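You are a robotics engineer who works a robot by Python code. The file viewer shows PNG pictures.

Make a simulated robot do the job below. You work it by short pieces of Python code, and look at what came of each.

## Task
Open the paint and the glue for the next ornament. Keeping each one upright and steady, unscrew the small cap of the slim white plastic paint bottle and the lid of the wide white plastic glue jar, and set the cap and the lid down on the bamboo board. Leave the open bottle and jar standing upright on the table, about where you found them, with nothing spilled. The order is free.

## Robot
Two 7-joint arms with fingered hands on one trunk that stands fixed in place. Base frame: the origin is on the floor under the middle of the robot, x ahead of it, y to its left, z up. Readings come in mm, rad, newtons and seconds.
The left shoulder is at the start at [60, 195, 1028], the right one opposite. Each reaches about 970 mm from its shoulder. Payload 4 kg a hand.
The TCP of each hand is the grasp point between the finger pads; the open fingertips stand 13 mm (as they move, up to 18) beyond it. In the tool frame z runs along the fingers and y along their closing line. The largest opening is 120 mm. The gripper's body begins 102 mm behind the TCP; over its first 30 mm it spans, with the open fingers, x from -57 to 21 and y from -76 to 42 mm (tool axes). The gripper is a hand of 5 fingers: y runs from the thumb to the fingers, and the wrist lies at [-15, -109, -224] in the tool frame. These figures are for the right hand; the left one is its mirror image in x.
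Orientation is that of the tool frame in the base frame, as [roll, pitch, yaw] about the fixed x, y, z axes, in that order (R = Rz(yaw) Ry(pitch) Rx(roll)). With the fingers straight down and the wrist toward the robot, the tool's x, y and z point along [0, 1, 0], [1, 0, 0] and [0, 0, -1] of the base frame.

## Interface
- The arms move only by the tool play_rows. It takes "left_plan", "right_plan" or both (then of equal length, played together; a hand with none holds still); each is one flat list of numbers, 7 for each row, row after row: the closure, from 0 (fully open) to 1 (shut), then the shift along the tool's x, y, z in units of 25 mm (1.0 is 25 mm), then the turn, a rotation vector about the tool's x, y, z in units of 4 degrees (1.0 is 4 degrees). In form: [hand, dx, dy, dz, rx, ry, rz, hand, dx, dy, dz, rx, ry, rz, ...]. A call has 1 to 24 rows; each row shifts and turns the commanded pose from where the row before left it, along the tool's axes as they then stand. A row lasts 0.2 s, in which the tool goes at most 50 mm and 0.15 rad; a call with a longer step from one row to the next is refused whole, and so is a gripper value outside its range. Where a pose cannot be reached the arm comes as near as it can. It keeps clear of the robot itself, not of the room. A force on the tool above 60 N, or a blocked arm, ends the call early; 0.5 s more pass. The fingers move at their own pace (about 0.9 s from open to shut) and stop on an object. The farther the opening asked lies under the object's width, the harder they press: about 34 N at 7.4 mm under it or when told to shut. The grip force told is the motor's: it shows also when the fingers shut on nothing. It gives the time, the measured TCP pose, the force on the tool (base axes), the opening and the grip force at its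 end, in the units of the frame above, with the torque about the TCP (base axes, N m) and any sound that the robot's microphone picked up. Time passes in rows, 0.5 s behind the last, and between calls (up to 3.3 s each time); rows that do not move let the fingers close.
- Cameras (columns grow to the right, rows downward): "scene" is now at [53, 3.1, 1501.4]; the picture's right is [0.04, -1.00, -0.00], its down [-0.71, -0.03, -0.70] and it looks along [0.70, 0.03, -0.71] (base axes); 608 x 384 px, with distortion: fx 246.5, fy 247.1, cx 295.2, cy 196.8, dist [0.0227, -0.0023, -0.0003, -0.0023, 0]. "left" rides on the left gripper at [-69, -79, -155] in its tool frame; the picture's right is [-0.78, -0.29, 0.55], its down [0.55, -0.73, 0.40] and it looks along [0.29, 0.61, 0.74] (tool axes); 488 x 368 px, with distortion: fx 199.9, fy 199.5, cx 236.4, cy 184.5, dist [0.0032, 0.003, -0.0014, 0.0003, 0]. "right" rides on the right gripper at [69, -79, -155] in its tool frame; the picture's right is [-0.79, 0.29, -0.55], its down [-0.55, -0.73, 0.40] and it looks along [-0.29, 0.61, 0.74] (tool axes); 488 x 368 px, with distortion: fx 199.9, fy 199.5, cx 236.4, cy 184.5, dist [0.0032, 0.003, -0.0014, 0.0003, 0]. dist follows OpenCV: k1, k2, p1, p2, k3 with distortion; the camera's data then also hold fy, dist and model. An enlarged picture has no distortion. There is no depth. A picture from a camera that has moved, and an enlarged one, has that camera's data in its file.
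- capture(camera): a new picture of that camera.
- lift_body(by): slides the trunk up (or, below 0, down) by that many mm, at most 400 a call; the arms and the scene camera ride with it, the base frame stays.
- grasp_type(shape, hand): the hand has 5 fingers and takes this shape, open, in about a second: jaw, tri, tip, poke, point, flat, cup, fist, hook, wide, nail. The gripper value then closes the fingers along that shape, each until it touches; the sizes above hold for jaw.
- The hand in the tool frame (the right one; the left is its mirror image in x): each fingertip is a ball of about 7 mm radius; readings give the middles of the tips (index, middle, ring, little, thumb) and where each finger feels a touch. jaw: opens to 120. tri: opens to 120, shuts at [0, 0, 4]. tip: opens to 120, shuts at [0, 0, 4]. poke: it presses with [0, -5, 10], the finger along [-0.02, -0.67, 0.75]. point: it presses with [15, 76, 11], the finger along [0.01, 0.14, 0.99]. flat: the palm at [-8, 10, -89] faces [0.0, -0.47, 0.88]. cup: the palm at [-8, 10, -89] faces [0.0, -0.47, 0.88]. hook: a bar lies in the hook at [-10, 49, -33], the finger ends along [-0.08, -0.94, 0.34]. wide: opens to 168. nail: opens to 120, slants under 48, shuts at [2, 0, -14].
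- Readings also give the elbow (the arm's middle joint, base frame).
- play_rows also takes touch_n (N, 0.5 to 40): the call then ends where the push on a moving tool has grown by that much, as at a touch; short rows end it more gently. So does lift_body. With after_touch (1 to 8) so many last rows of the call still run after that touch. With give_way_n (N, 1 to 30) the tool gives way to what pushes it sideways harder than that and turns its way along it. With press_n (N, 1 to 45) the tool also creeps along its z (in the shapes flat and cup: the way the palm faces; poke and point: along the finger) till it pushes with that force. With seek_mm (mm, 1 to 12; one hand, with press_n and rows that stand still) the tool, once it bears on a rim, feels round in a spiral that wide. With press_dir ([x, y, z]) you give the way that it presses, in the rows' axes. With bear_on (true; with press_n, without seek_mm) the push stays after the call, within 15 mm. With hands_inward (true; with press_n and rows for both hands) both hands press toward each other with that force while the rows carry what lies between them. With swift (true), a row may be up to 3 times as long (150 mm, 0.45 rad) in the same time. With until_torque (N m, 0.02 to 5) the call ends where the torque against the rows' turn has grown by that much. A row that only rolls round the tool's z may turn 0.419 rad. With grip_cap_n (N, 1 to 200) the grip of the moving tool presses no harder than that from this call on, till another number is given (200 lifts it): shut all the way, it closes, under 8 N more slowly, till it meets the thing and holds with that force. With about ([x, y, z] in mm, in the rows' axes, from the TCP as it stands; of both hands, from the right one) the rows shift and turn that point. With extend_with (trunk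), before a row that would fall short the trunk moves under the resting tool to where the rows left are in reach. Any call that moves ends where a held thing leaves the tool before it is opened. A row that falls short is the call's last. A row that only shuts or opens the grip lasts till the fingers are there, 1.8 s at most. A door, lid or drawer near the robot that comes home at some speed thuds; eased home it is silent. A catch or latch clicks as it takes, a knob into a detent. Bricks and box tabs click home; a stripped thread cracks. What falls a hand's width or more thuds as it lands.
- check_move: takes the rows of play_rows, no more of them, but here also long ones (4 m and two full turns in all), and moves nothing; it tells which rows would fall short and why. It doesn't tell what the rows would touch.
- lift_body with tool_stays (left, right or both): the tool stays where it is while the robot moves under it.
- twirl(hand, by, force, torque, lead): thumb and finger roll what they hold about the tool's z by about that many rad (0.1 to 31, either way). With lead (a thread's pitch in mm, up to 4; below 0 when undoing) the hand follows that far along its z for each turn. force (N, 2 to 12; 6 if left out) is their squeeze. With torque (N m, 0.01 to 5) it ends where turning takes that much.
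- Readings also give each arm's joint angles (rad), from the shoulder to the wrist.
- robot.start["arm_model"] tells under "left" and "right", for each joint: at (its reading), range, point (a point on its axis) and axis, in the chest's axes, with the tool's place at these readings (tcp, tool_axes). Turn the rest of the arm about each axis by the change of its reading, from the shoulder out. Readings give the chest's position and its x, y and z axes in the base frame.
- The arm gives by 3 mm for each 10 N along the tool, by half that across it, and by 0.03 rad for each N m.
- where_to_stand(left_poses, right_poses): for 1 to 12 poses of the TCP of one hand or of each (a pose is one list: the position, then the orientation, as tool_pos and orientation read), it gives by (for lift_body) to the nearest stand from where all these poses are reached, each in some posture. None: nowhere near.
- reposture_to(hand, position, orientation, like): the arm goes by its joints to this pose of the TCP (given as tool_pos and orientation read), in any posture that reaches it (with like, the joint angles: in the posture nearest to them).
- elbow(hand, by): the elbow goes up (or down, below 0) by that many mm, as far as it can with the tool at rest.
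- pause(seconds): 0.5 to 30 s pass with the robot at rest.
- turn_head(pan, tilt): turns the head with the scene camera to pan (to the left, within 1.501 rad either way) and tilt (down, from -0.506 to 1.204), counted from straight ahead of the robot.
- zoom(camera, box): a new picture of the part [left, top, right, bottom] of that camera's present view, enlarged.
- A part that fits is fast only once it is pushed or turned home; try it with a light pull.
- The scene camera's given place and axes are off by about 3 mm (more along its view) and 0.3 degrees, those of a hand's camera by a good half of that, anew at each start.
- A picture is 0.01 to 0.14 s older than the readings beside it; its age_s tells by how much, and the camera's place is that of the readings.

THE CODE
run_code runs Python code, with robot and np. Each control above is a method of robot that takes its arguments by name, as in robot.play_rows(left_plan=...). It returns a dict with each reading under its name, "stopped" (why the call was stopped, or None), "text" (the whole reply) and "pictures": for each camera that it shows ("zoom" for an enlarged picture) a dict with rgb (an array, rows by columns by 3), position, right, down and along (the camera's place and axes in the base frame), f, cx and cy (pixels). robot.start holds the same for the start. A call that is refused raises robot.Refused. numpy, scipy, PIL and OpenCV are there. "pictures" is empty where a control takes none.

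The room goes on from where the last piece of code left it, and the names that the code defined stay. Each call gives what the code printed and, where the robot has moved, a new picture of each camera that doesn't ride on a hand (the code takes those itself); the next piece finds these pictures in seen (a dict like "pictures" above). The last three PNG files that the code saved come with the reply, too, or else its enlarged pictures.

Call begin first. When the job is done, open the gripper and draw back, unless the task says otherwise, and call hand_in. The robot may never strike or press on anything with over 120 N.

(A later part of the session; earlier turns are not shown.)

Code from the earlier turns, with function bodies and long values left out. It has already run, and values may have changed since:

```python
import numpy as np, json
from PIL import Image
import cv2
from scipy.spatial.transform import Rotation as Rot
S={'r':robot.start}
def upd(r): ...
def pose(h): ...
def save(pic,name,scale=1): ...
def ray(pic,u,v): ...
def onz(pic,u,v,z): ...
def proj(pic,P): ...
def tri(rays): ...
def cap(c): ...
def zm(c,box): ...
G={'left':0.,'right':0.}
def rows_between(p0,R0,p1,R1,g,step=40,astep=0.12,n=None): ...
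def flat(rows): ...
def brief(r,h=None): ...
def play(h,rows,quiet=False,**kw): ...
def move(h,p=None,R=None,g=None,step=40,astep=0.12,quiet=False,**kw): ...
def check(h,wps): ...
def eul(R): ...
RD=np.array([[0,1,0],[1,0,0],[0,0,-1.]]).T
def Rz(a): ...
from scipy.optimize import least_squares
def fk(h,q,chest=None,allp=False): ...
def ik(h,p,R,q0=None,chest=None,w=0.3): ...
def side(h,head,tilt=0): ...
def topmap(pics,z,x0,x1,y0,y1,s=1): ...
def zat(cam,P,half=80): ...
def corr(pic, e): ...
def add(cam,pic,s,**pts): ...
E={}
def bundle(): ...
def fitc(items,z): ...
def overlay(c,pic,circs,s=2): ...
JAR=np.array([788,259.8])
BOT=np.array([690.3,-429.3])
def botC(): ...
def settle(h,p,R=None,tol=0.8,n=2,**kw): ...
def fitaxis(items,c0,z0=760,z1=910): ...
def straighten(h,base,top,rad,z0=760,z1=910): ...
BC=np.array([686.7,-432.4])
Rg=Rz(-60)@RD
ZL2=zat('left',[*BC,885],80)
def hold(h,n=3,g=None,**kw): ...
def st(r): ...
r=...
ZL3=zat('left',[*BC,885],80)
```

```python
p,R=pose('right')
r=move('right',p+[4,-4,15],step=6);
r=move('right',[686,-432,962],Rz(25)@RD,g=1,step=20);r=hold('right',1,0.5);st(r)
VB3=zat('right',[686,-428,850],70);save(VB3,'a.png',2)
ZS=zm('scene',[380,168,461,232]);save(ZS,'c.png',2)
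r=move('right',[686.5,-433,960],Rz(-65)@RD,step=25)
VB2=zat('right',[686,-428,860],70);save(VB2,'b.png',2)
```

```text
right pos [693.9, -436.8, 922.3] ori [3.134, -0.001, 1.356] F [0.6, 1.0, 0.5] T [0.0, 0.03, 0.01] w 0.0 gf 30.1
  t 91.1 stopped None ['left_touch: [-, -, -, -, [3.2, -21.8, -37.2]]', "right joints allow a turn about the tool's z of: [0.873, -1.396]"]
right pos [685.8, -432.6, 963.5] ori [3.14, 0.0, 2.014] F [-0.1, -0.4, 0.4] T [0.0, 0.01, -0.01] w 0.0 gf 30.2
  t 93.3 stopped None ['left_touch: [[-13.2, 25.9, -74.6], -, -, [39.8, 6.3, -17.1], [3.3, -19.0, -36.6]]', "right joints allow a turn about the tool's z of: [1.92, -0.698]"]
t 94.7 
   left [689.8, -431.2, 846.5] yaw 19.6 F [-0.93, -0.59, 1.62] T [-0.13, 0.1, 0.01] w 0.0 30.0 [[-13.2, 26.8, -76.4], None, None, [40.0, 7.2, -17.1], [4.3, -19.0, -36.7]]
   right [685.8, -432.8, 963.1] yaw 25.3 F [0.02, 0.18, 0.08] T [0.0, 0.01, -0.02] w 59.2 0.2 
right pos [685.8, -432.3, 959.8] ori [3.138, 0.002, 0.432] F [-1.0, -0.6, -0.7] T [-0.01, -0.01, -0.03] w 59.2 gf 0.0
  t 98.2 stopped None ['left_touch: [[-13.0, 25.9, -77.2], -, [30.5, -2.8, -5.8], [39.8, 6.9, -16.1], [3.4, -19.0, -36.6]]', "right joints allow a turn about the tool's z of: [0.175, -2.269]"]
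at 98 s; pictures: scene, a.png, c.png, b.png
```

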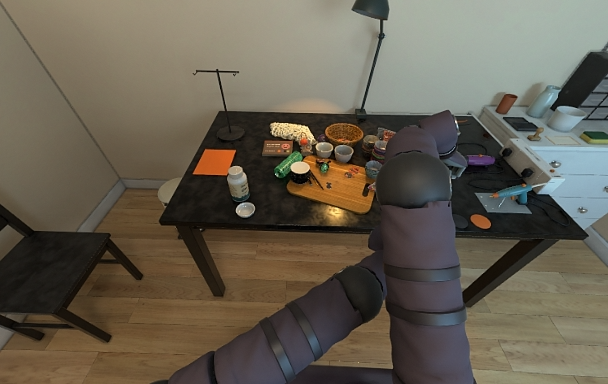

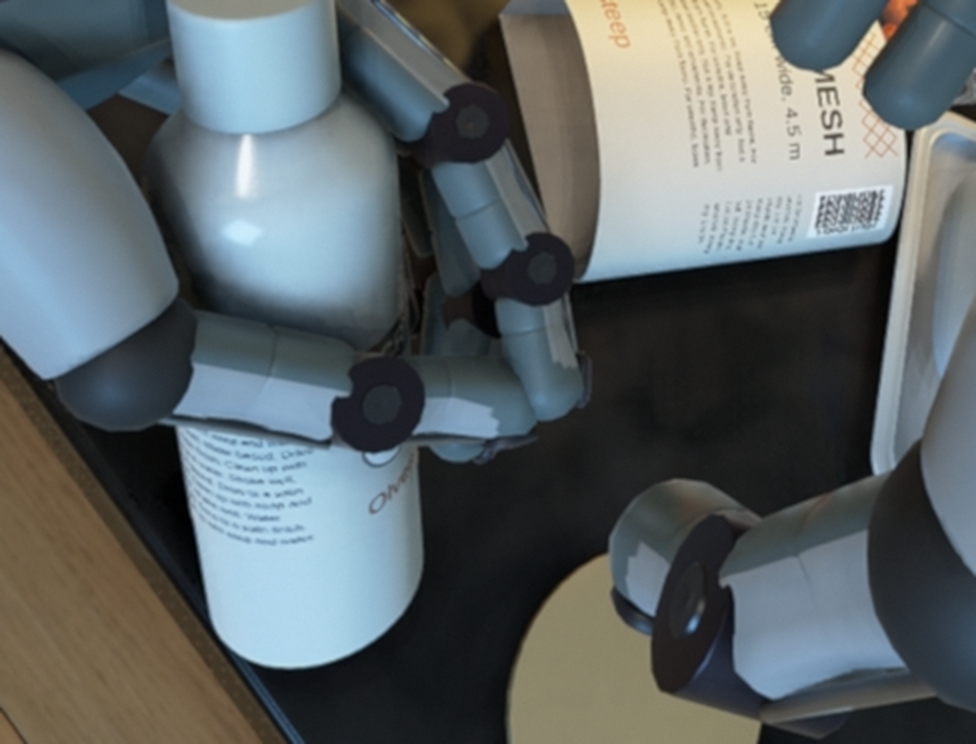

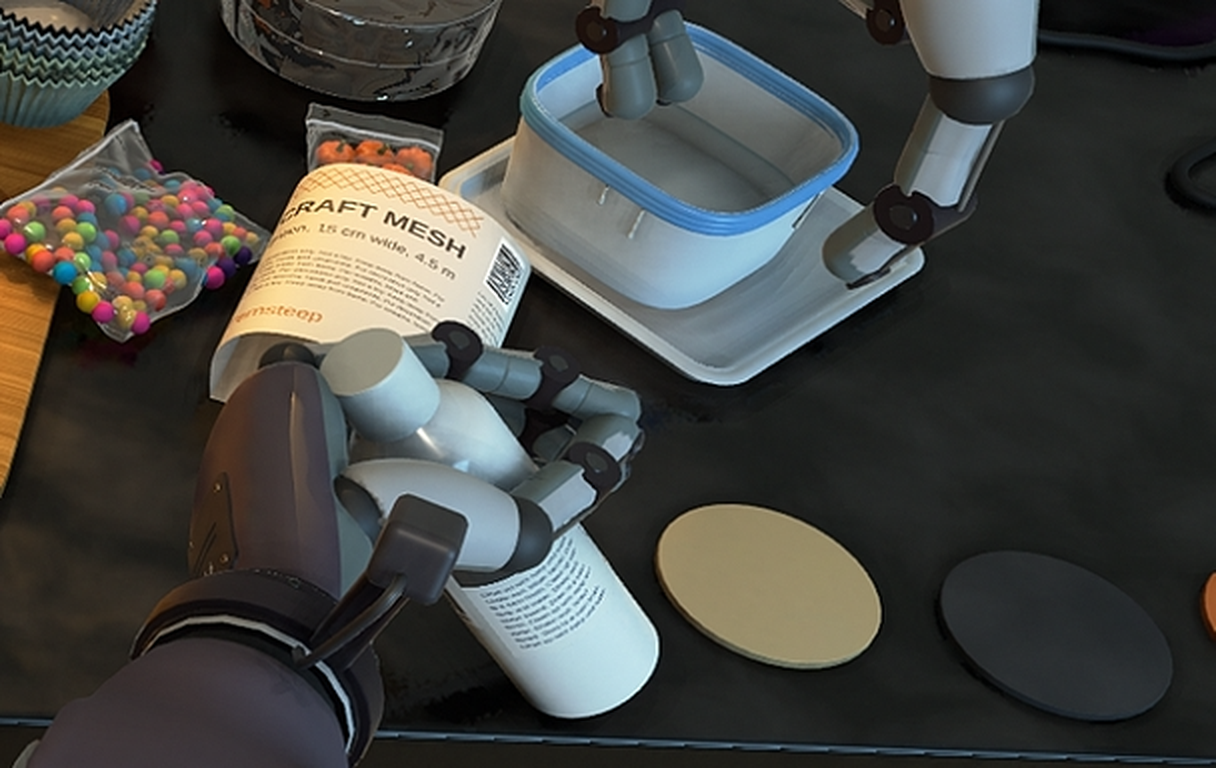

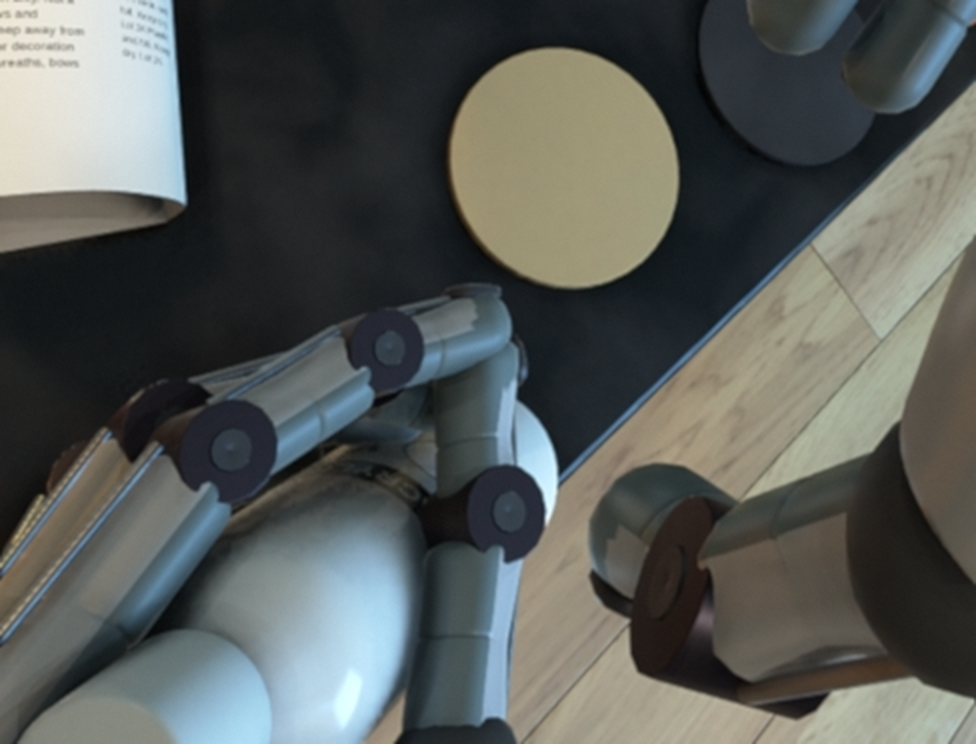

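```python
save(cap('left'),'a.png',2)
VB2=zat('right',[675,-400,840],100);save(VB2,'b.png',2)
print(S['r']['left_fingertips'])
I1=[('right',VB3,2,22.3,[(185,470),(205,610),(422,540),(418,460),(399,200)]),('right',VB3,2,12.8,[(172,30),(180,100),(338,20),(340,80)]),
('scene',ZS,2,22.3,[(460,607),(530,697),(590,535),(650,620),(490,402)]),('scene',ZS,2,12.8,[(330,385),(352,423),(412,352),(433,382)])]
def fitaxis2(items,a0,b0):
    return fitaxis(items,None)
rs=[(ray(corr(pic,E[c]),(u+.5)/s-.5,(v+.5)/s-.5),rad) for c,pic,s,rad,pts in I1 for u,v in pts]
def fitgen(rs,x0,z0=775,z1=880):
    def f(x):
        a=np.array([x[0],x[1],z0]);d=np.array([x[2],x[3],z1])-a
        return [abs(np.cross(d,w)@(o-a))/np.linalg.norm(np.cross(d,w))-rad for (o,w),rad in rs]
    s=least_squares(f,x0);a=np.array([*s.x[:2],z0]);d=np.array([*s.x[2:],z1])-a;d/=np.linalg.norm(d)
    print(s.x.round(1),d.round(3),np.degrees(np.arccos(d[2])),np.round(s.fun,1));return a,d
a,d=fitgen(rs,[675,-440,665,-350])
top=tri([(a,d),ray(corr(ZS,E['scene']),362/2,360/2)]);print(top,top[0]-149*d)
```

```text
[[-6.4, 3.0, 6.0], [10.6, -8.6, 1.2], [26.6, 0.3, -2.0], [42.5, 11.3, -15.1], [-0.6, -4.6, 1.7]]
[ 660.1 -442.5  679.4 -348.3] [0.135 0.662 0.738] 42.479851161548304 [-0.5  0.1 -0.2 -0.  -0.5  0.2  0.5  0.7  0.2 -1.3 -1.1 -0.5 -1.2 -0.8
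 -1.5  0.2 -0.4 -0.7]
(array([ 679.84287536, -345.91542792,  882.66782002]), [0.031917855445422666, 0.031917855445520664]) [ 659.72546939 -444.50822847  772.77810414]
at 98 s; pictures: a.png, b.png
```

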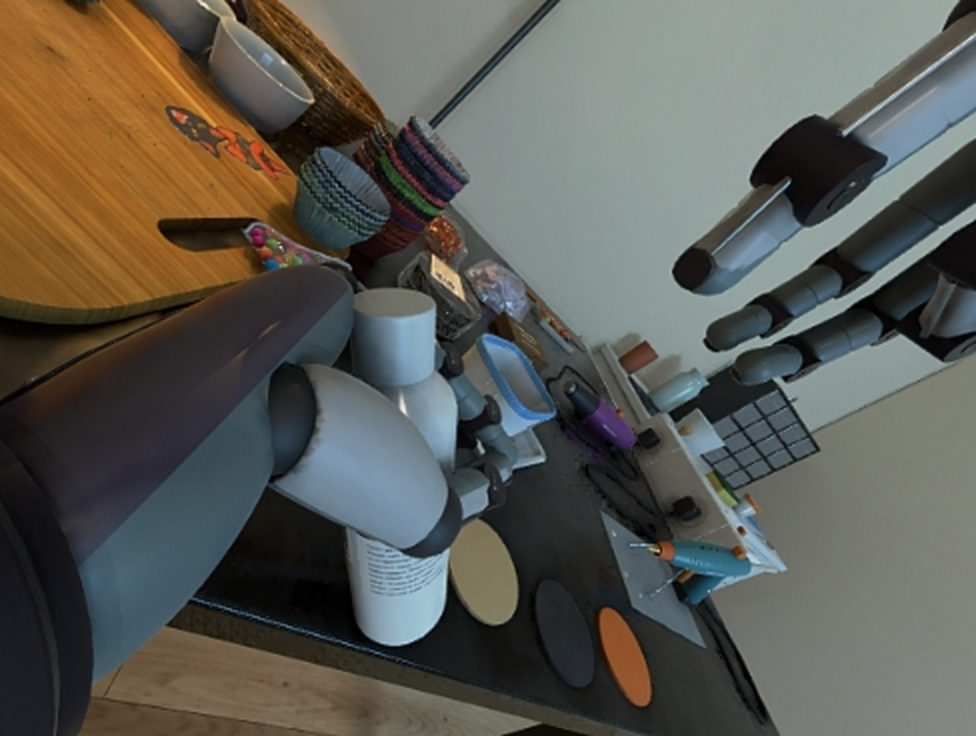

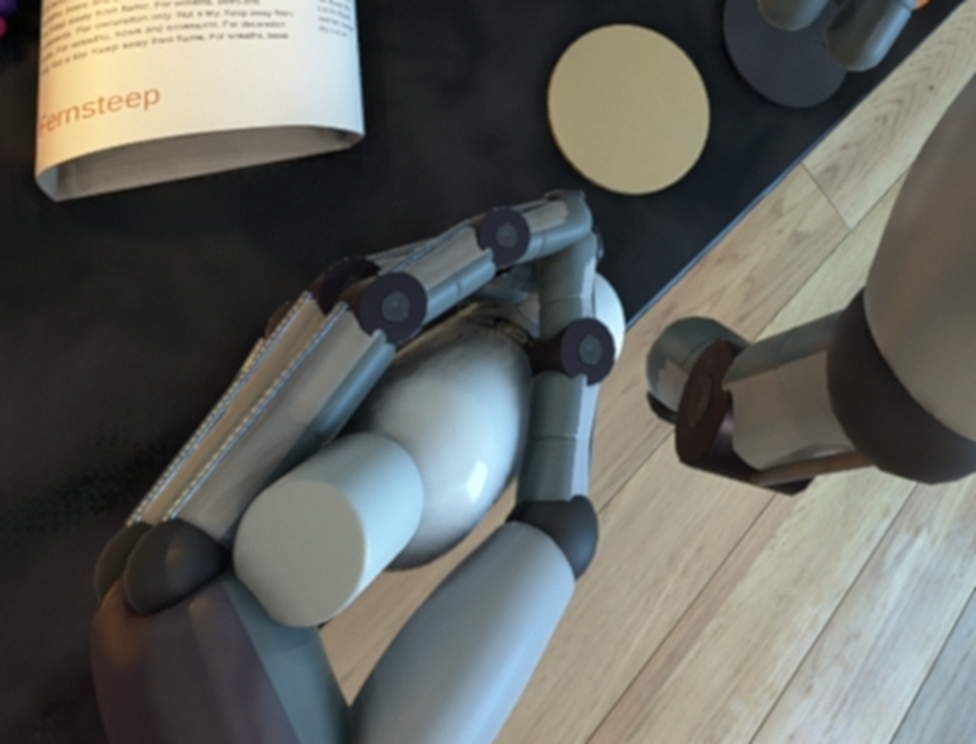

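```python
r=move('right',[660,-570,1030],Rz(10)@RD,step=25)
base=top[0]-149*d
u=np.array([0,0,-1.])+d[2]*d;u/=np.linalg.norm(u)
piv=base+20*u;print('pivot',piv)
axv=np.cross(d,[0,0,1.]);ang=np.arcsin(np.linalg.norm(axv));axv/=np.linalg.norm(axv)
pL,RL=pose('left');d0=d.copy()
def arc(t): 
    Q=Rot.from_rotvec(axv*ang*t).as_matrix();return piv+Q@(pL-piv),Q@RL
print(check('left',[arc(t) for t in (.25,.5,.75,1)]))
def path(h,wps,g=None):
    p0,R0=pose(h);rows=[]
    for p,R in wps:
        rows+=rows_between(p0,R0,np.array(p,float),R,G[h] if g is None else g,n=1);p0,R0=np.array(p,float),R
    return rows
r=play('left',path('left',[arc(t) for t in np.linspace(0,.5,13)[1:]])+[[1,0,0,0,0,0,0]]*3)
save(cap('left'),'a.png',2);ZS=zm('scene',[380,168,461,232]);save(ZS,'c.png',2)
```

```text
right pos [660.2, -569.5, 1029.4] ori [-3.14, -0.002, 1.743] F [0.6, 0.1, 0.3] T [-0.01, 0.01, 0.02] w 59.2 gf 0.0
  t 101.0 stopped None ['left_touch: [[-13.0, 26.6, -77.3], -, [28.9, -4.2, -5.4], [40.2, 7.5, -15.7], [4.1, -19.9, -37.2]]', "right joints allow a turn about the tool's z of: [2.094, -0.175]"]
pivot [ 662.67443612 -430.05572455  759.2714863 ]
every row is in reach
left fingertips at the last pose, as now bent (base frame): [[680.0, -496.0, 828.0], [671.0, -483.0, 816.0], [678.0, -468.0, 809.0], [685.0, -446.0, 812.0], [674.0, -491.0, 825.0]]
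left pos [684.0, -462.8, 843.3] ori [2.761, 1.105, 1.546] F [0.4, -1.7, 4.3] T [0.04, 0.09, 0.07] w 0.0 gf 30.3
  t 104.6 stopped None ['left_mean force: [-0.31, -1.21, 5.12]', 'left_touch: [[-12.8, 24.8, -77.4], -, [30.4, -3.7, -6.4], [38.9, 10.1, -16.8], [3.2, -20.7, -36.0]]', 'right_mean force: [-0.24, 0.01, 0.02]', "left joints allow a turn about the tool's z of: [1.396, -0.873]"]
at 105 s; pictures: scene, a.png, c.png
```

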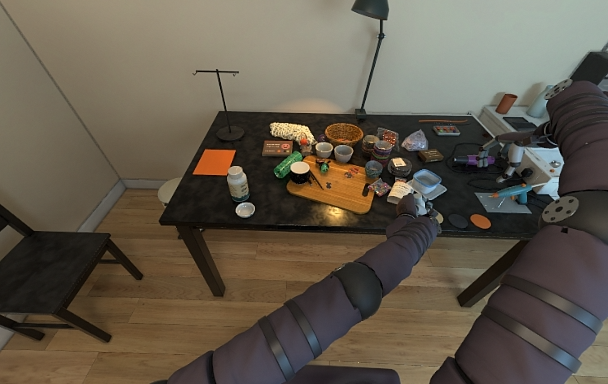

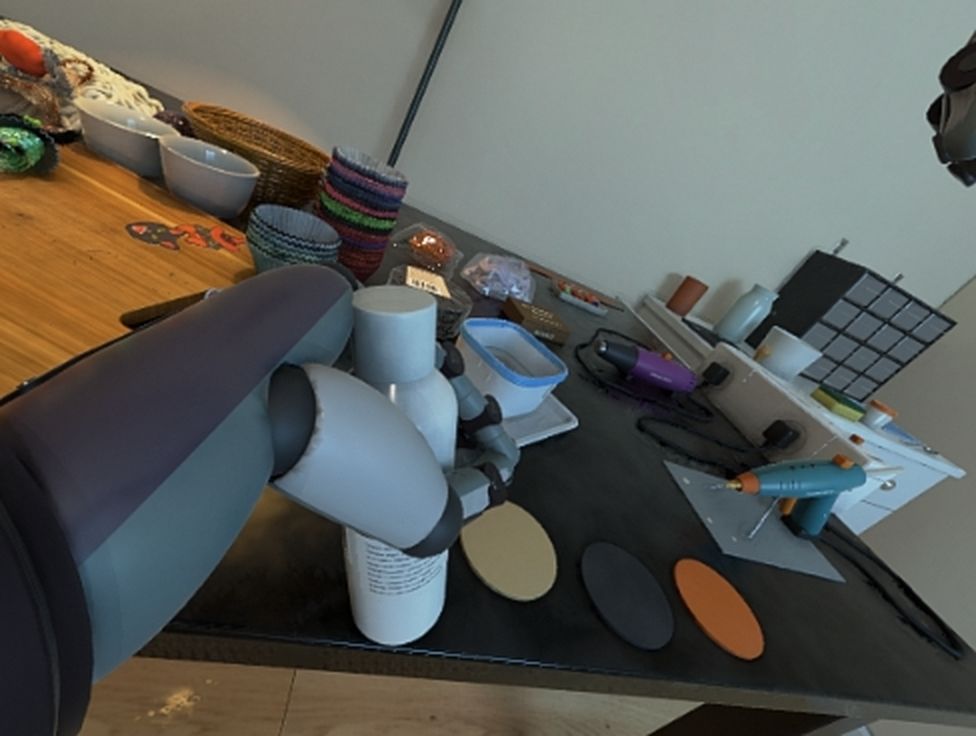

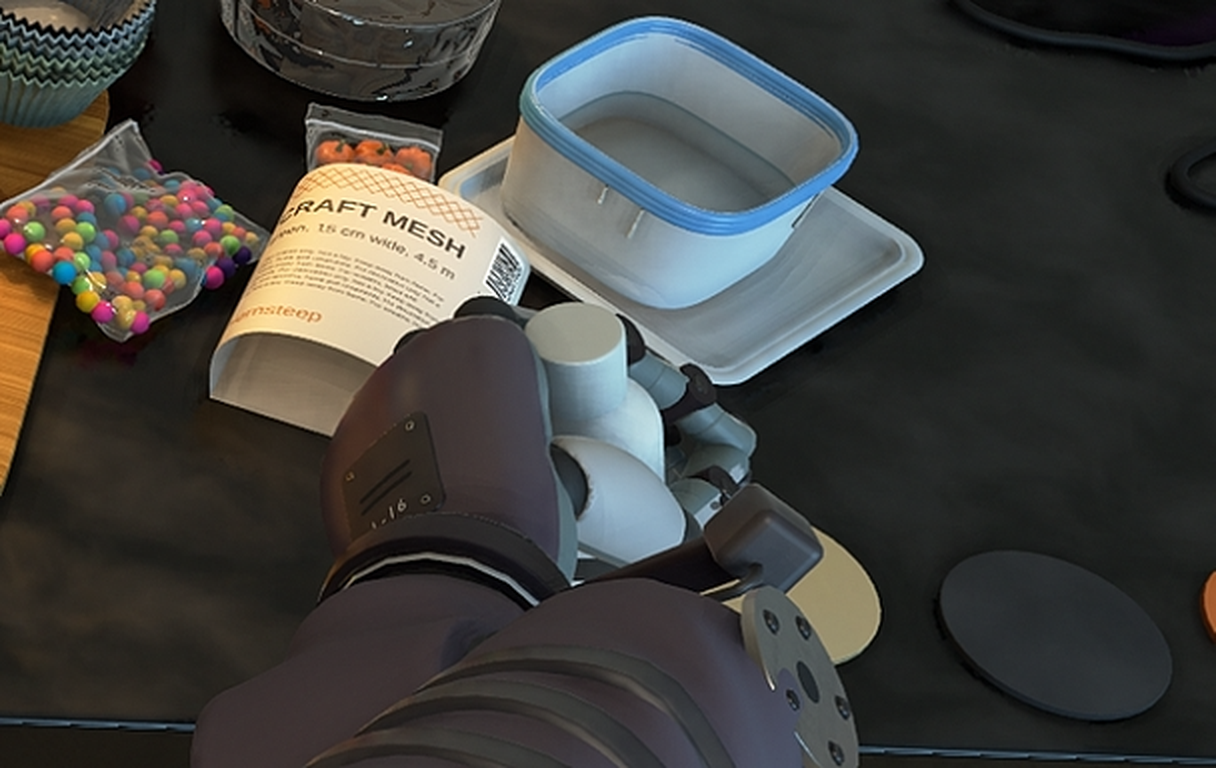

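```python
sh=np.array([20,12,1.5])
wps=[]
for t in np.linspace(.5,1,15)[1:]:
    p,R=arc(t);k=(t-.5)/.5;wps.append((p+np.array([sh[0]*k,sh[1]*k,sh[2]*min(1,4*k)]),R))
r=play('left',path('left',wps)+[[1,0,0,0,0,0,0]]*3)
save(cap('left'),'a.png',2)
VB3=zat('right',[680,-437,840],70);save(VB3,'b.png',2)
```

```text
left pos [699.8, -477.3, 826.9] ori [2.67, 0.737, 1.477] F [-0.6, 0.9, 1.4] T [0.03, 0.01, 0.01] w 0.0 gf 21.0
  t 108.4 stopped None ['left_mean force: [-0.53, -0.67, 1.3]', 'left_touch: [[-12.1, 24.0, -71.7], -, -, [41.4, 6.7, -17.4], [4.2, -18.6, -38.0]]', 'right_mean force: [-0.09, 0.1, 0.16]', "left joints allow a turn about the tool's z of: [0.349, 0.0]"]
at 108 s; pictures: scene, a.png, b.png
```

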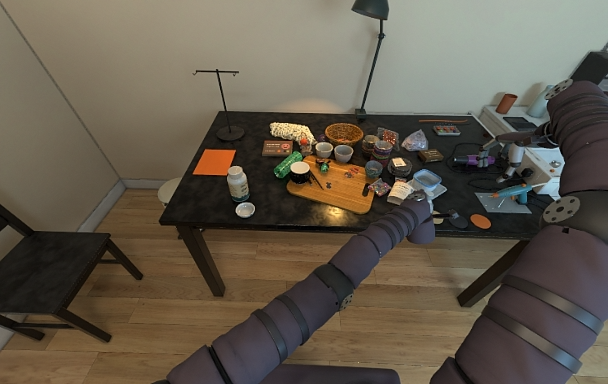

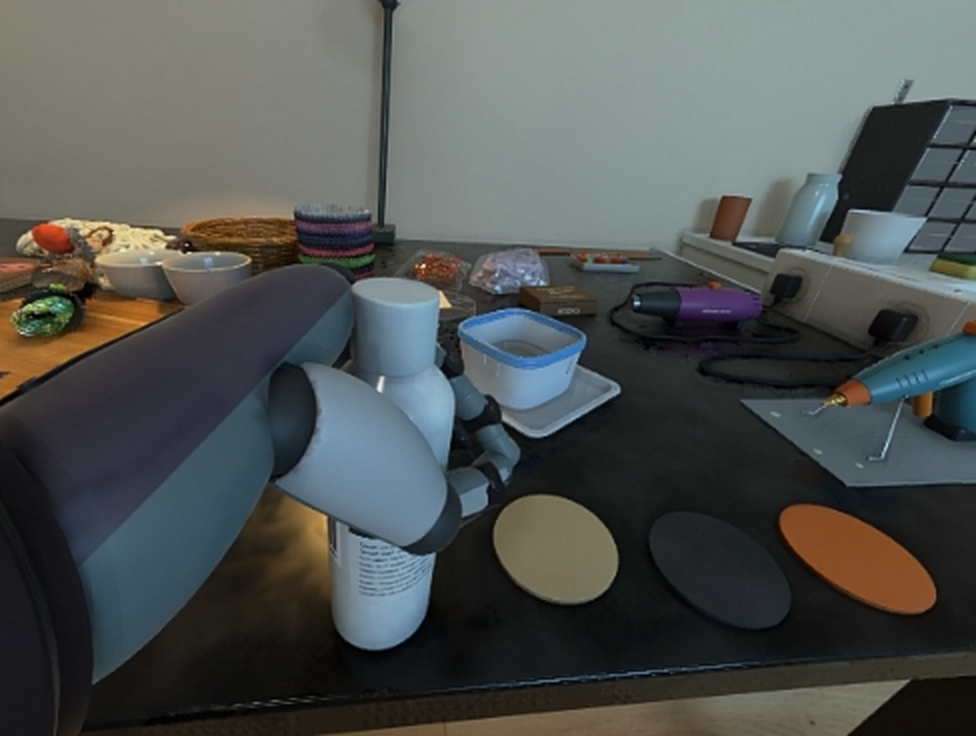

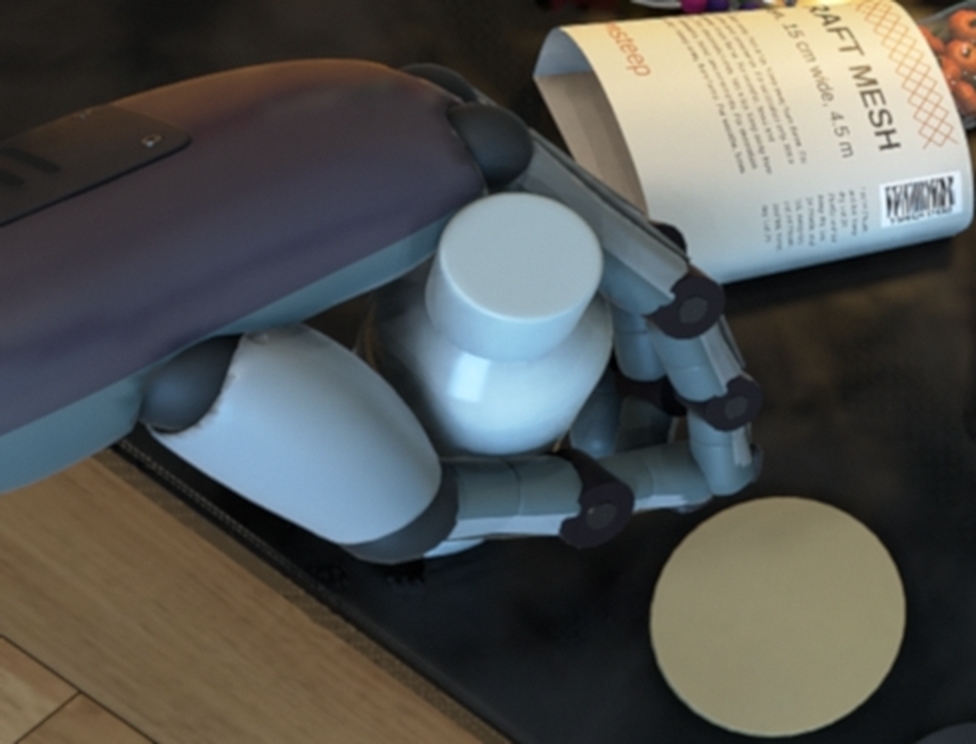

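```python
LC=cap('left')
ax=fitaxis([('right',VB3,2,12.8,[(431,272),(437,245),(595,298),(602,270)]),('right',VB3,2,22.3,[(590,385),(605,350),(372,308)]),
('left',LC,2,22.3,[(329,530),(332,610),(435,560),(430,605),(453,420)]),('left',LC,2,12.8,[(353,310),(353,355),(439,305),(436,355)])],[680,-437])
print(tri([ray(corr(VB3,E['right']),521/2,255/2),ray(corr(LC,E['left']),395/2,291/2)]))
print(onz(corr(LC,E['left']),380/2,650/2,760))
```

```text
base [ 678.2 -430. ] top [ 676.4 -440.3] tilt [-0.7 -3.9] res [-0.   0.2  0.7 -0.3 -2.  -2.8 -1.8 -0.5  0.1 -0.2  0.4 -0.6 -0.9 -0.8
  0.3  0.8]
(array([ 678.04775281, -439.86564751,  911.48117581]), [0.5741116951730373, 0.5741116951731614])
[ 656.31138438 -431.32533166  760.        ]
at 108 s; pictures: none, as the robot has not moved
```

```python
r=straighten('left',[678.2,-430.5],[677.5,-438],19)
for g in [0.92,0.85,0.75]:
    r=hold('left',1,g);print(g,r['left_grip_width'],r.get('left_touch'),r['left_ft_force'])
r=hold('left',2,0.6);st(r)
LC=cap('left');save(LC,'a.png',2)
VB3=zat('right',[680,-437,840],70);save(VB3,'b.png',2)
```

```text
left pos [698.8, -473.4, 827.8] ori [2.663, 0.784, 1.472] F [-0.1, 0.2, -0.1] T [-0.06, 0.02, 0.0] w 0.0 gf 13.8
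  t 110.7 stopped None ['left_mean force: [-0.11, -0.28, 0.04]', 'left_touch: [[-10.5, 24.5, -67.1], -, -, [42.1, 3.9, -16.4], [3.8, -19.4, -39.5]]', 'right_mean force: [-0.13, -0.12, -0.05]', "left joints allow a turn about the tool's z of: [0.349, -0.175]"]
0.92 8.2 None [-0.5, 0.7, 0.1]
0.85 15.6 None [0.2, 0.6, 0.1]
0.75 27.0 None [0.5, -0.1, 0.0]
t 114.1 
   left [698.6, -473.4, 828.1] yaw 14.4 F [-0.07, 0.11, -0.17] T [0.01, -0.01, -0.02] w 44.8 0.0 
   right [660.1, -569.1, 1029.2] yaw 9.8 F [-0.04, -0.31, -0.08] T [0.02, 0.01, 0.0] w 59.2 0.1
at 114 s; pictures: scene, a.png, b.png
```

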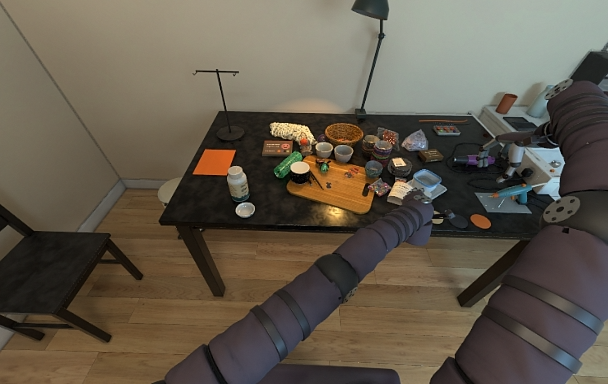

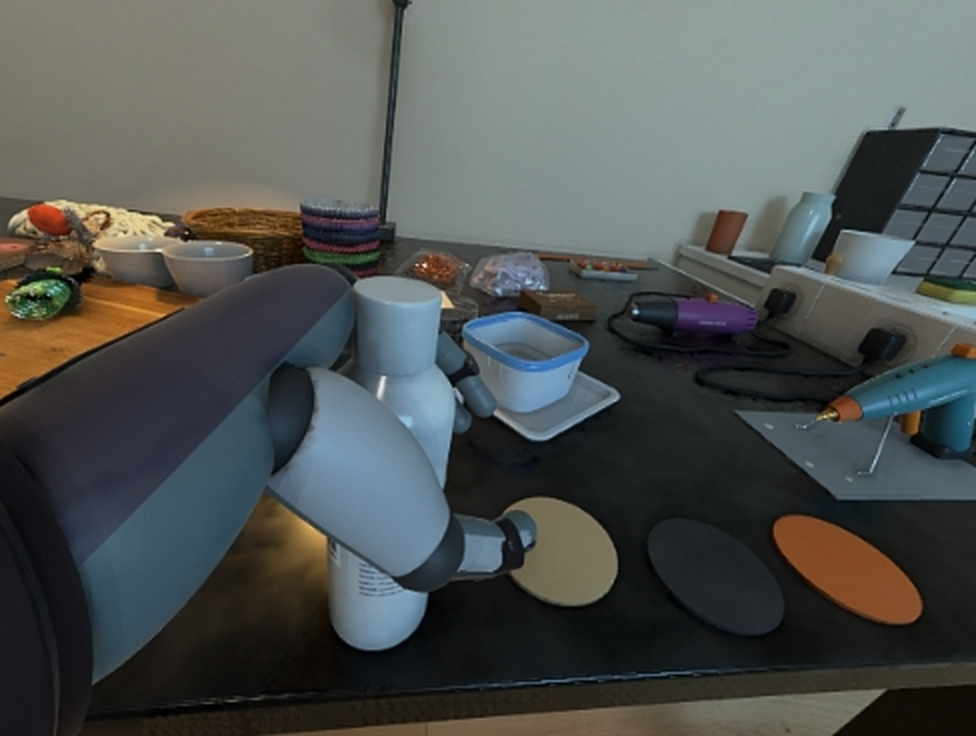

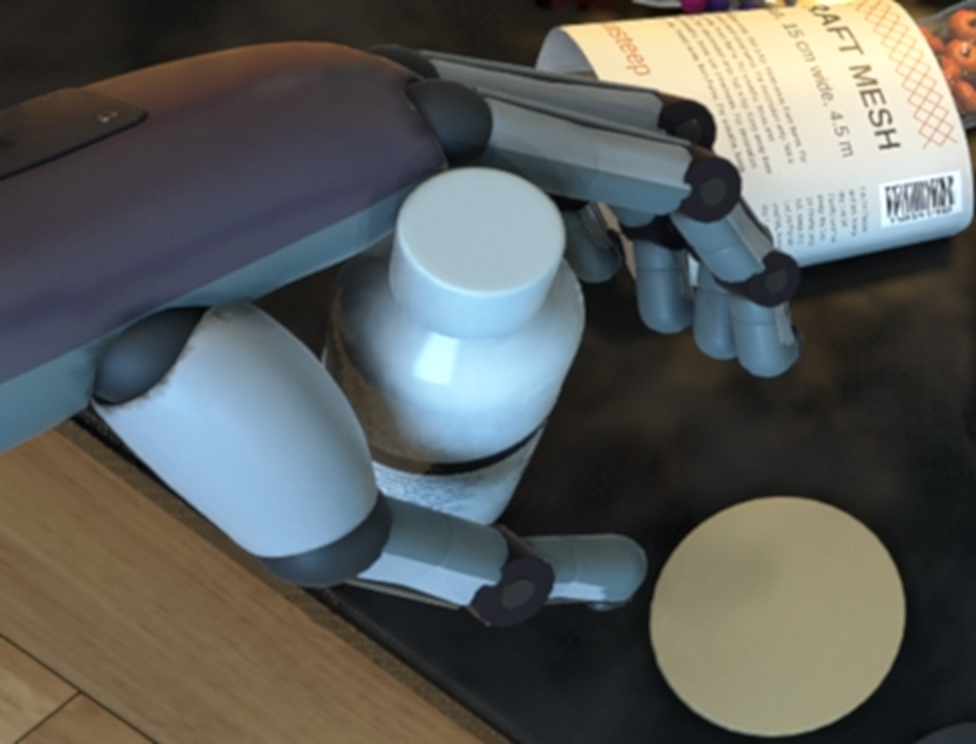

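```python
r=hold('left',1,0.35)
p,R=pose('left')
r=move('left',p-60*R[:,2]+[-3,8,0],step=8,touch_n=2)
p,R=pose('left')
r=move('left',p+[-30,110,50],step=15)
ZS=zm('scene',[380,168,461,232]);save(ZS,'c.png',2)
VB3=zat('right',[680,-437,840],70);save(VB3,'b.png',2)
```

```text
left pos [670.6, -425.5, 865.6] ori [2.664, 0.787, 1.472] F [-0.2, -0.7, -0.5] T [0.0, -0.03, -0.02] w 79.9 gf 0.1
  t 118.8 stopped None ["left joints allow a turn about the tool's z of: [0.0, -1.047]"]
left pos [641.3, -314.0, 914.6] ori [2.667, 0.785, 1.472] F [0.0, 0.2, -0.5] T [-0.01, -0.04, -0.01] w 79.9 gf 0.1
  t 121.2 stopped None ["left joints allow a turn about the tool's z of: [5.585, 0.0]"]
at 121 s; pictures: scene, c.png, b.png
```

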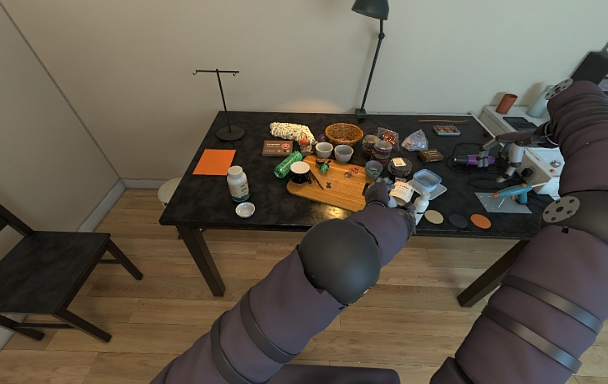

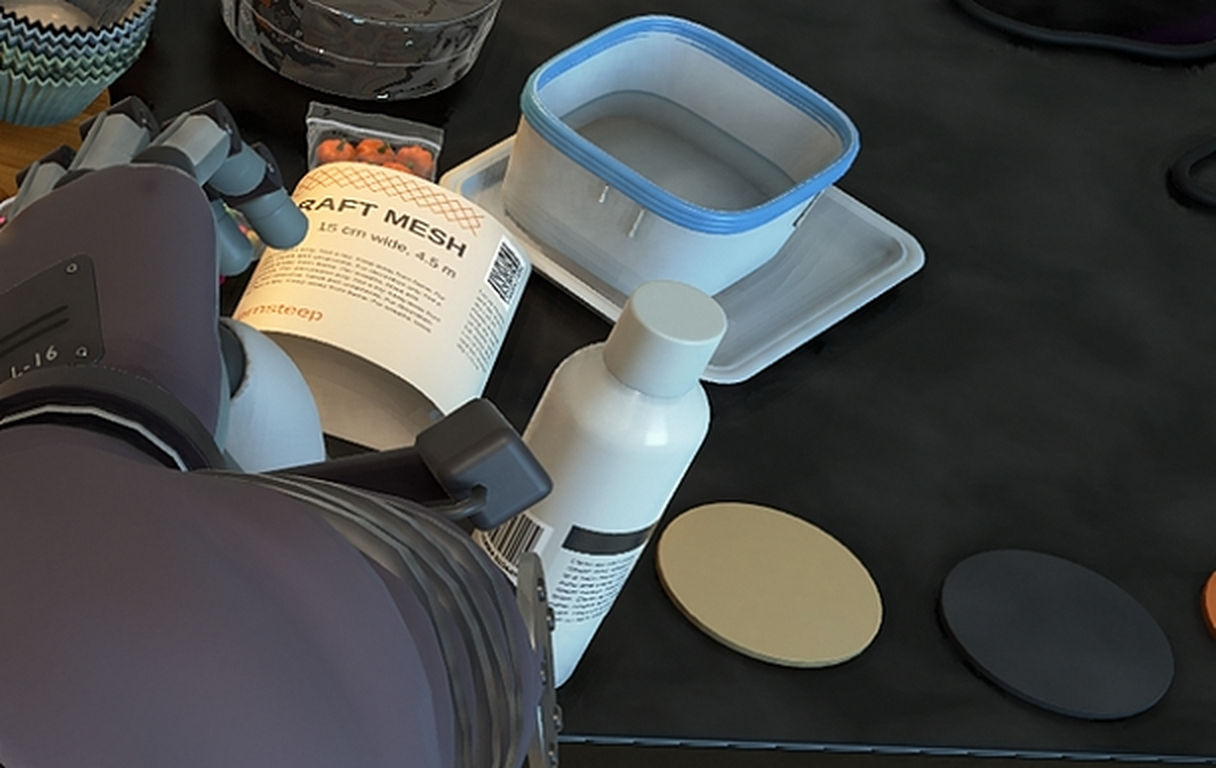

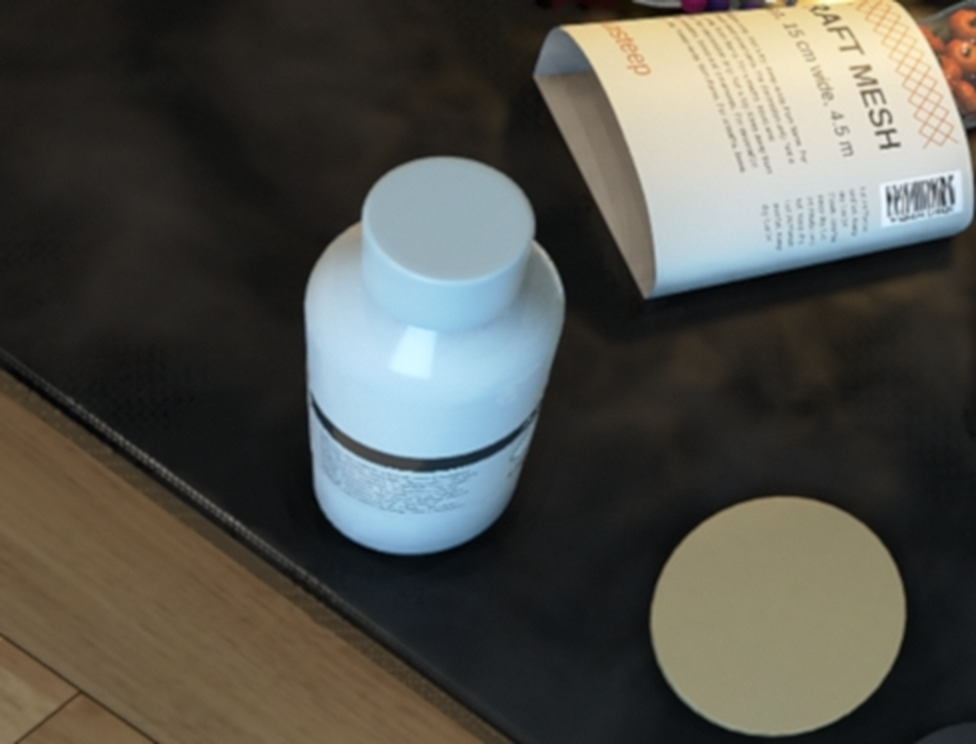

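```python
ax=fitaxis([('right',VB3,2,12.8,[(362,240),(363,265),(533,250),(528,275)]),('right',VB3,2,22.3,[(305,320),(312,470),(558,345),(520,485)]),
('scene',ZS,2,22.3,[(545,395),(690,462),(600,625)]),('scene',ZS,2,12.8,[(608,340),(622,308),(702,372),(722,338)])],[680,-437])
print(tri([ray(corr(VB3,E['right']),449/2,218/2),ray(corr(ZS,E['scene']),677/2,313/2)]))
r=move('left',[560,-150,1000],side('left',-70,5),step=30,quiet=True)
ims=[]
for sh in ['hook','cup','tip','wide']:
    r=upd(robot.grasp_type(shape=sh,hand='left'));G['left']=0
    row=[]
    for g in [0,0.4,0.7,1.0]:
        r=hold('left',1,g);print(sh,g,r['left_grip_width'],r['left_fingertips'])
        row.append(cv2.resize(zat('scene',pose('left')[0]-50*pose('left')[1][:,2],50)['rgb'],(380,240)))
    ims.append(np.hstack(row))
Image.fromarray(np.vstack(ims)).save('a.png')
```

```text
base [ 676.8 -426.5] top [ 676.4 -426.4] tilt [-0.2  0. ] res [ 0.6  0.4  0.6  0.7 -0.   0.3 -0.4  0.4 -0.9 -0.7 -0.2  0.1  0.7  0.1
  0.3]
(array([ 675.9763242 , -426.01278739,  908.37731186]), [0.16256506337776738, 0.16256506337775034])
hook 0 40.0 [[-6.4, 38.3, -17.3], [10.3, 41.1, -9.0], [27.2, 34.0, -16.5], [45.5, 25.6, -33.2], [-57.8, 65.6, -46.9]]
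hook 0.4 23.9 [[-6.5, 14.4, -34.3], [10.1, 15.4, -26.8], [26.5, 11.4, -32.6], [44.0, 8.3, -46.9], [-50.2, 70.1, -48.7]]
hook 0.7 12.8 [[-6.0, 6.0, -48.2], [9.8, 5.9, -42.8], [27.5, 3.7, -48.4], [42.9, 2.1, -60.8], [-52.1, 68.9, -47.9]]
hook 1.0 2.6 [[-7.3, 1.4, -63.6], [9.7, 0.0, -58.8], [27.6, -3.4, -64.1], [42.5, -2.8, -72.1], [-51.2, 69.1, -47.9]]
cup 0 60.0 [[-21.2, 121.1, -29.9], [8.8, 132.7, -25.7], [39.2, 119.9, -26.3], [68.3, 94.9, -43.9], [-62.7, 57.5, -39.8]]
cup 0.4 38.9 [[-19.5, 106.4, -14.8], [8.9, 118.1, -8.5], [38.4, 108.8, -14.3], [65.5, 82.7, -30.5], [-60.5, 56.9, -38.9]]
cup 0.7 17.9 [[-17.5, 90.3, -5.0], [8.8, 99.1, 3.1], [36.5, 91.8, -2.9], [60.8, 70.5, -20.1], [-60.5, 56.9, -38.9]]
cup 1.0 0.0 [[-9.0, 34.4, 5.2], [9.6, 35.1, 13.4], [29.6, 33.0, 6.9], [49.3, 22.6, -15.7], [-61.7, 57.4, -39.4]]
tip 0 118.5 [[0.5, 67.2, 3.4], [8.5, -8.7, -55.4], [23.5, -10.1, -65.6], [37.0, -11.1, -73.5], [0.2, -67.1, 2.0]]
tip 0.4 65.4 [[-1.7, 35.8, 3.2], [7.5, -6.8, -56.3], [23.4, -10.1, -67.0], [36.6, -11.0, -74.0], [0.1, -39.4, 3.6]]
tip 0.7 34.8 [[-0.1, 24.3, 4.2], [7.5, -6.8, -56.3], [24.3, -10.0, -65.2], [36.7, -11.0, -72.3], [-0.2, -24.8, 3.8]]
tip 1.0 0.3 [[0.1, 2.6, 3.6], [7.6, -7.2, -59.1], [24.2, -10.1, -68.6], [36.7, -11.0, -75.4], [-0.7, -6.1, 3.1]]
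wide 0 167.9 [[-5.8, 91.3, -13.3], [11.5, 91.1, -12.5], [28.1, 92.3, -16.4], [46.3, 91.6, -34.6], [-1.2, -91.5, -16.4]]
wide 0.4 100.3 [[-6.6, 58.5, 4.8], [11.1, 56.4, 4.5], [27.4, 59.7, 0.3], [42.0, 61.6, -14.8], [-1.6, -58.2, 4.0]]
wide 0.7 52.4 [[-6.3, 32.2, 3.9], [10.9, 32.7, 4.3], [27.0, 33.0, 0.0], [41.7, 33.9, -15.3], [0.2, -31.9, 3.3]]
wide 1.0 0.1 [[-6.2, 2.8, 4.4], [11.0, 1.5, 4.8], [26.7, 3.6, -0.2], [42.1, 6.5, -15.0], [0.2, -5.3, 2.8]]
at 150 s; pictures: scene, a.png
```

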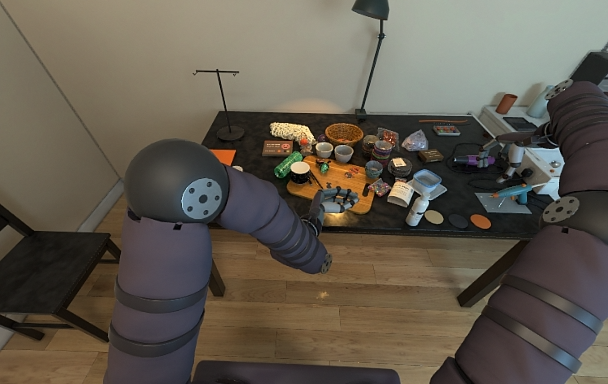

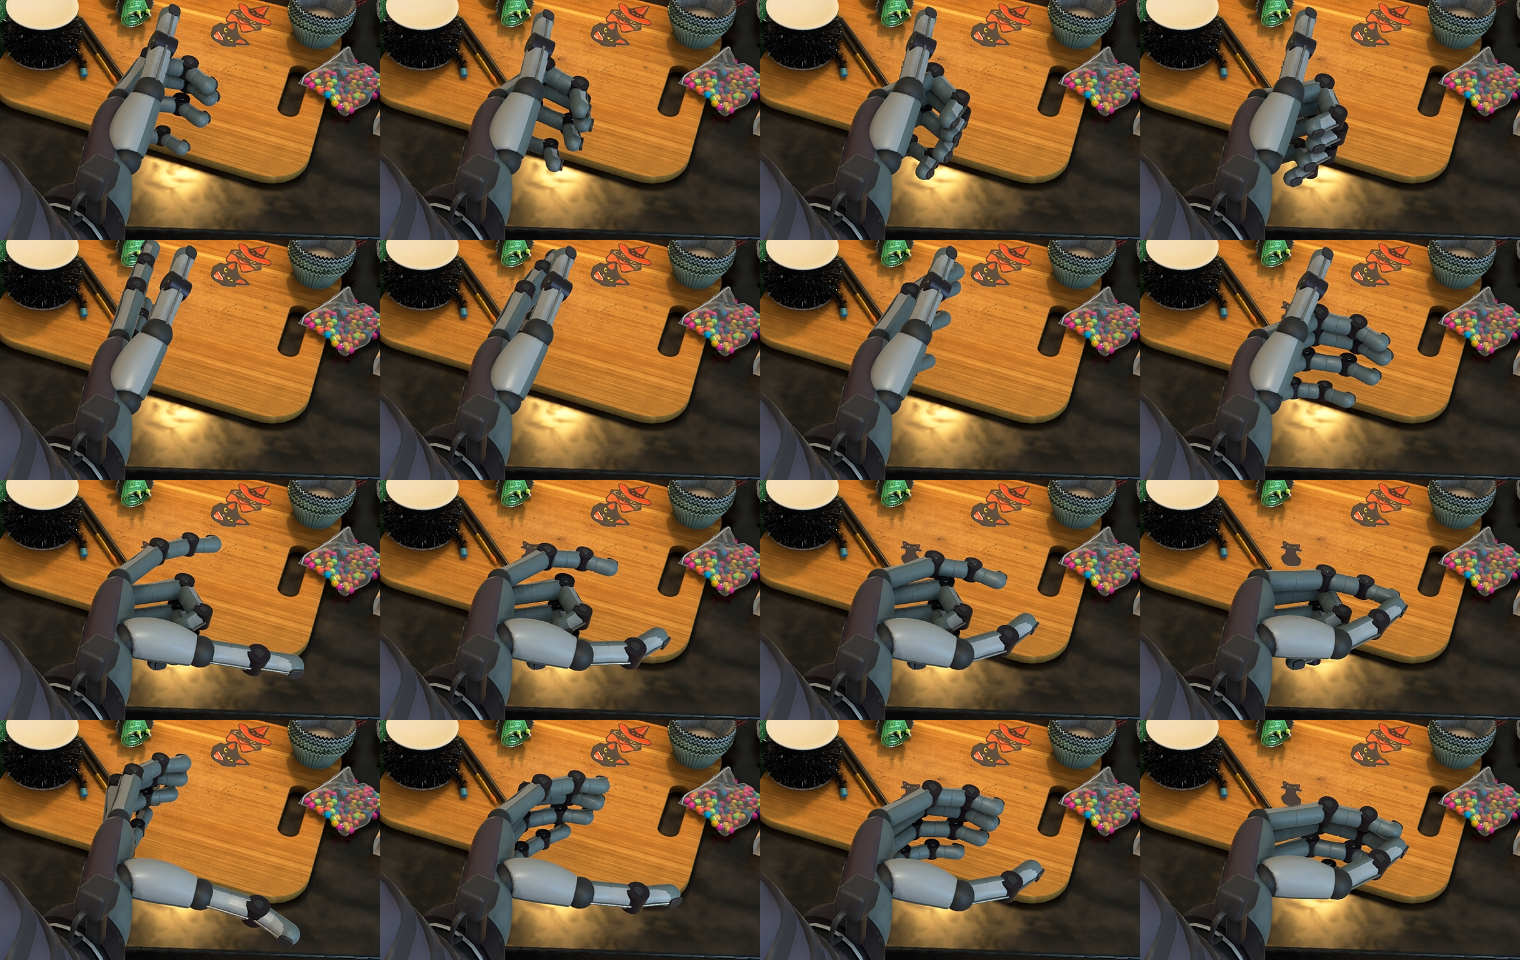

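```python
BOT0=BOT.copy();BOT=np.array([676.4,-426.4])
r=upd(robot.grasp_type(shape='jaw',hand='left'));G['left']=0
r=move('left',[600,150,1050],RD,quiet=True)
r=move('left',[740,290,1030],RD)
r=upd(robot.grasp_type(shape='jaw',hand='right'));G['right']=0
r=move('right',[560,-330,1050],RD)
Rj=side('right',75,10)
print(check('right',[([600,-50,1020],Rj),(np.r_[JAR,845]-120*Rj[:,2]+[0,0,40],Rj),([*JAR,845],Rj)]))
# dish in tool frame
for head in (65,75,85):
    R_=side('right',head,10);print(head,(R_.T@(np.array([692,220,785])-np.r_[JAR,845])).round(), 'spool',(R_.T@(np.array([900,5,835])-np.r_[JAR,845])).round())
```

```text
left pos [741.7, 289.3, 1028.7] ori [3.141, 0.001, 1.574] F [0.5, 0.1, -0.3] T [0.04, -0.01, -0.02] w 112.3 gf 0.0
  t 157.1 stopped None ["left joints allow a turn about the tool's z of: [1.047, -1.571]"]
right pos [561.6, -331.1, 1050.5] ori [-3.14, -0.002, 1.576] F [-1.0, 0.2, 0.0] T [-0.03, 0.0, -0.03] w 112.9 gf 0.1
  t 161.3 stopped None ["right joints allow a turn about the tool's z of: [2.793, -2.269]"]
every row is in reach
right fingertips at the last pose, as now bent (base frame): [[852.0, 249.0, 849.0], [851.0, 247.0, 833.0], [850.0, 239.0, 817.0], [845.0, 219.0, 805.0], [721.0, 279.0, 844.0]]
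65 [-72. -70. -65.] spool [ -42.  209. -179.]
75 [-70. -82. -52.] spool [ -48.  174. -212.]
85 [-67. -92. -37.] spool [ -52.  134. -239.]
at 162 s; pictures: scene
```

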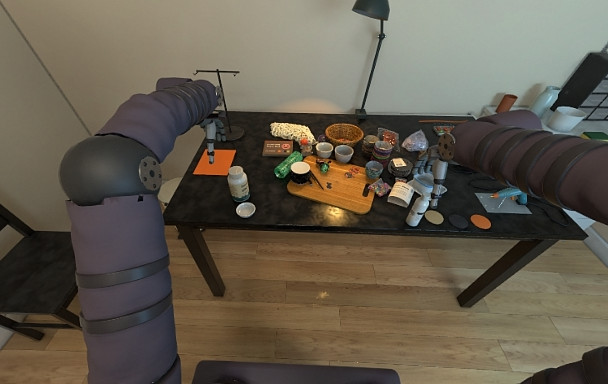

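```python
r=hold('right',1,0.0)
r=move('right',[600,-50,1020],Rj)
r=move('right',np.r_[JAR,843]-110*Rj[:,2]+[0,0,25],Rj,step=25)
print(r['right_joint angles'],r['right_elbow'],r['chest position'])
save(cap('right'),'a.png',2);save(zm('scene',[190,140,330,228]),'b.png',1.6)
```

```text
right pos [595.9, -49.0, 1019.4] ori [3.102, -1.393, 1.346] F [0.4, -0.3, -0.3] T [-0.01, 0.01, 0.02] w 112.9 gf 0.0
  t 167.4 stopped None ["right joints allow a turn about the tool's z of: [0.349, -2.443]"]
right pos [761.2, 158.7, 886.2] ori [3.133, -1.395, 1.322] F [-0.1, -0.6, 0.6] T [-0.02, 0.02, -0.01] w 112.9 gf 0.0
  t 170.7 stopped None ["right joints allow a turn about the tool's z of: [2.094, -1.745]"]
[-0.094, 1.126, 0.044, 1.356, 2.386, 0.658, -1.543] [394.3, -203.9, 1148.0] [2.7, 0.4, 1028.1]
at 172 s; pictures: scene, a.png, b.png
```

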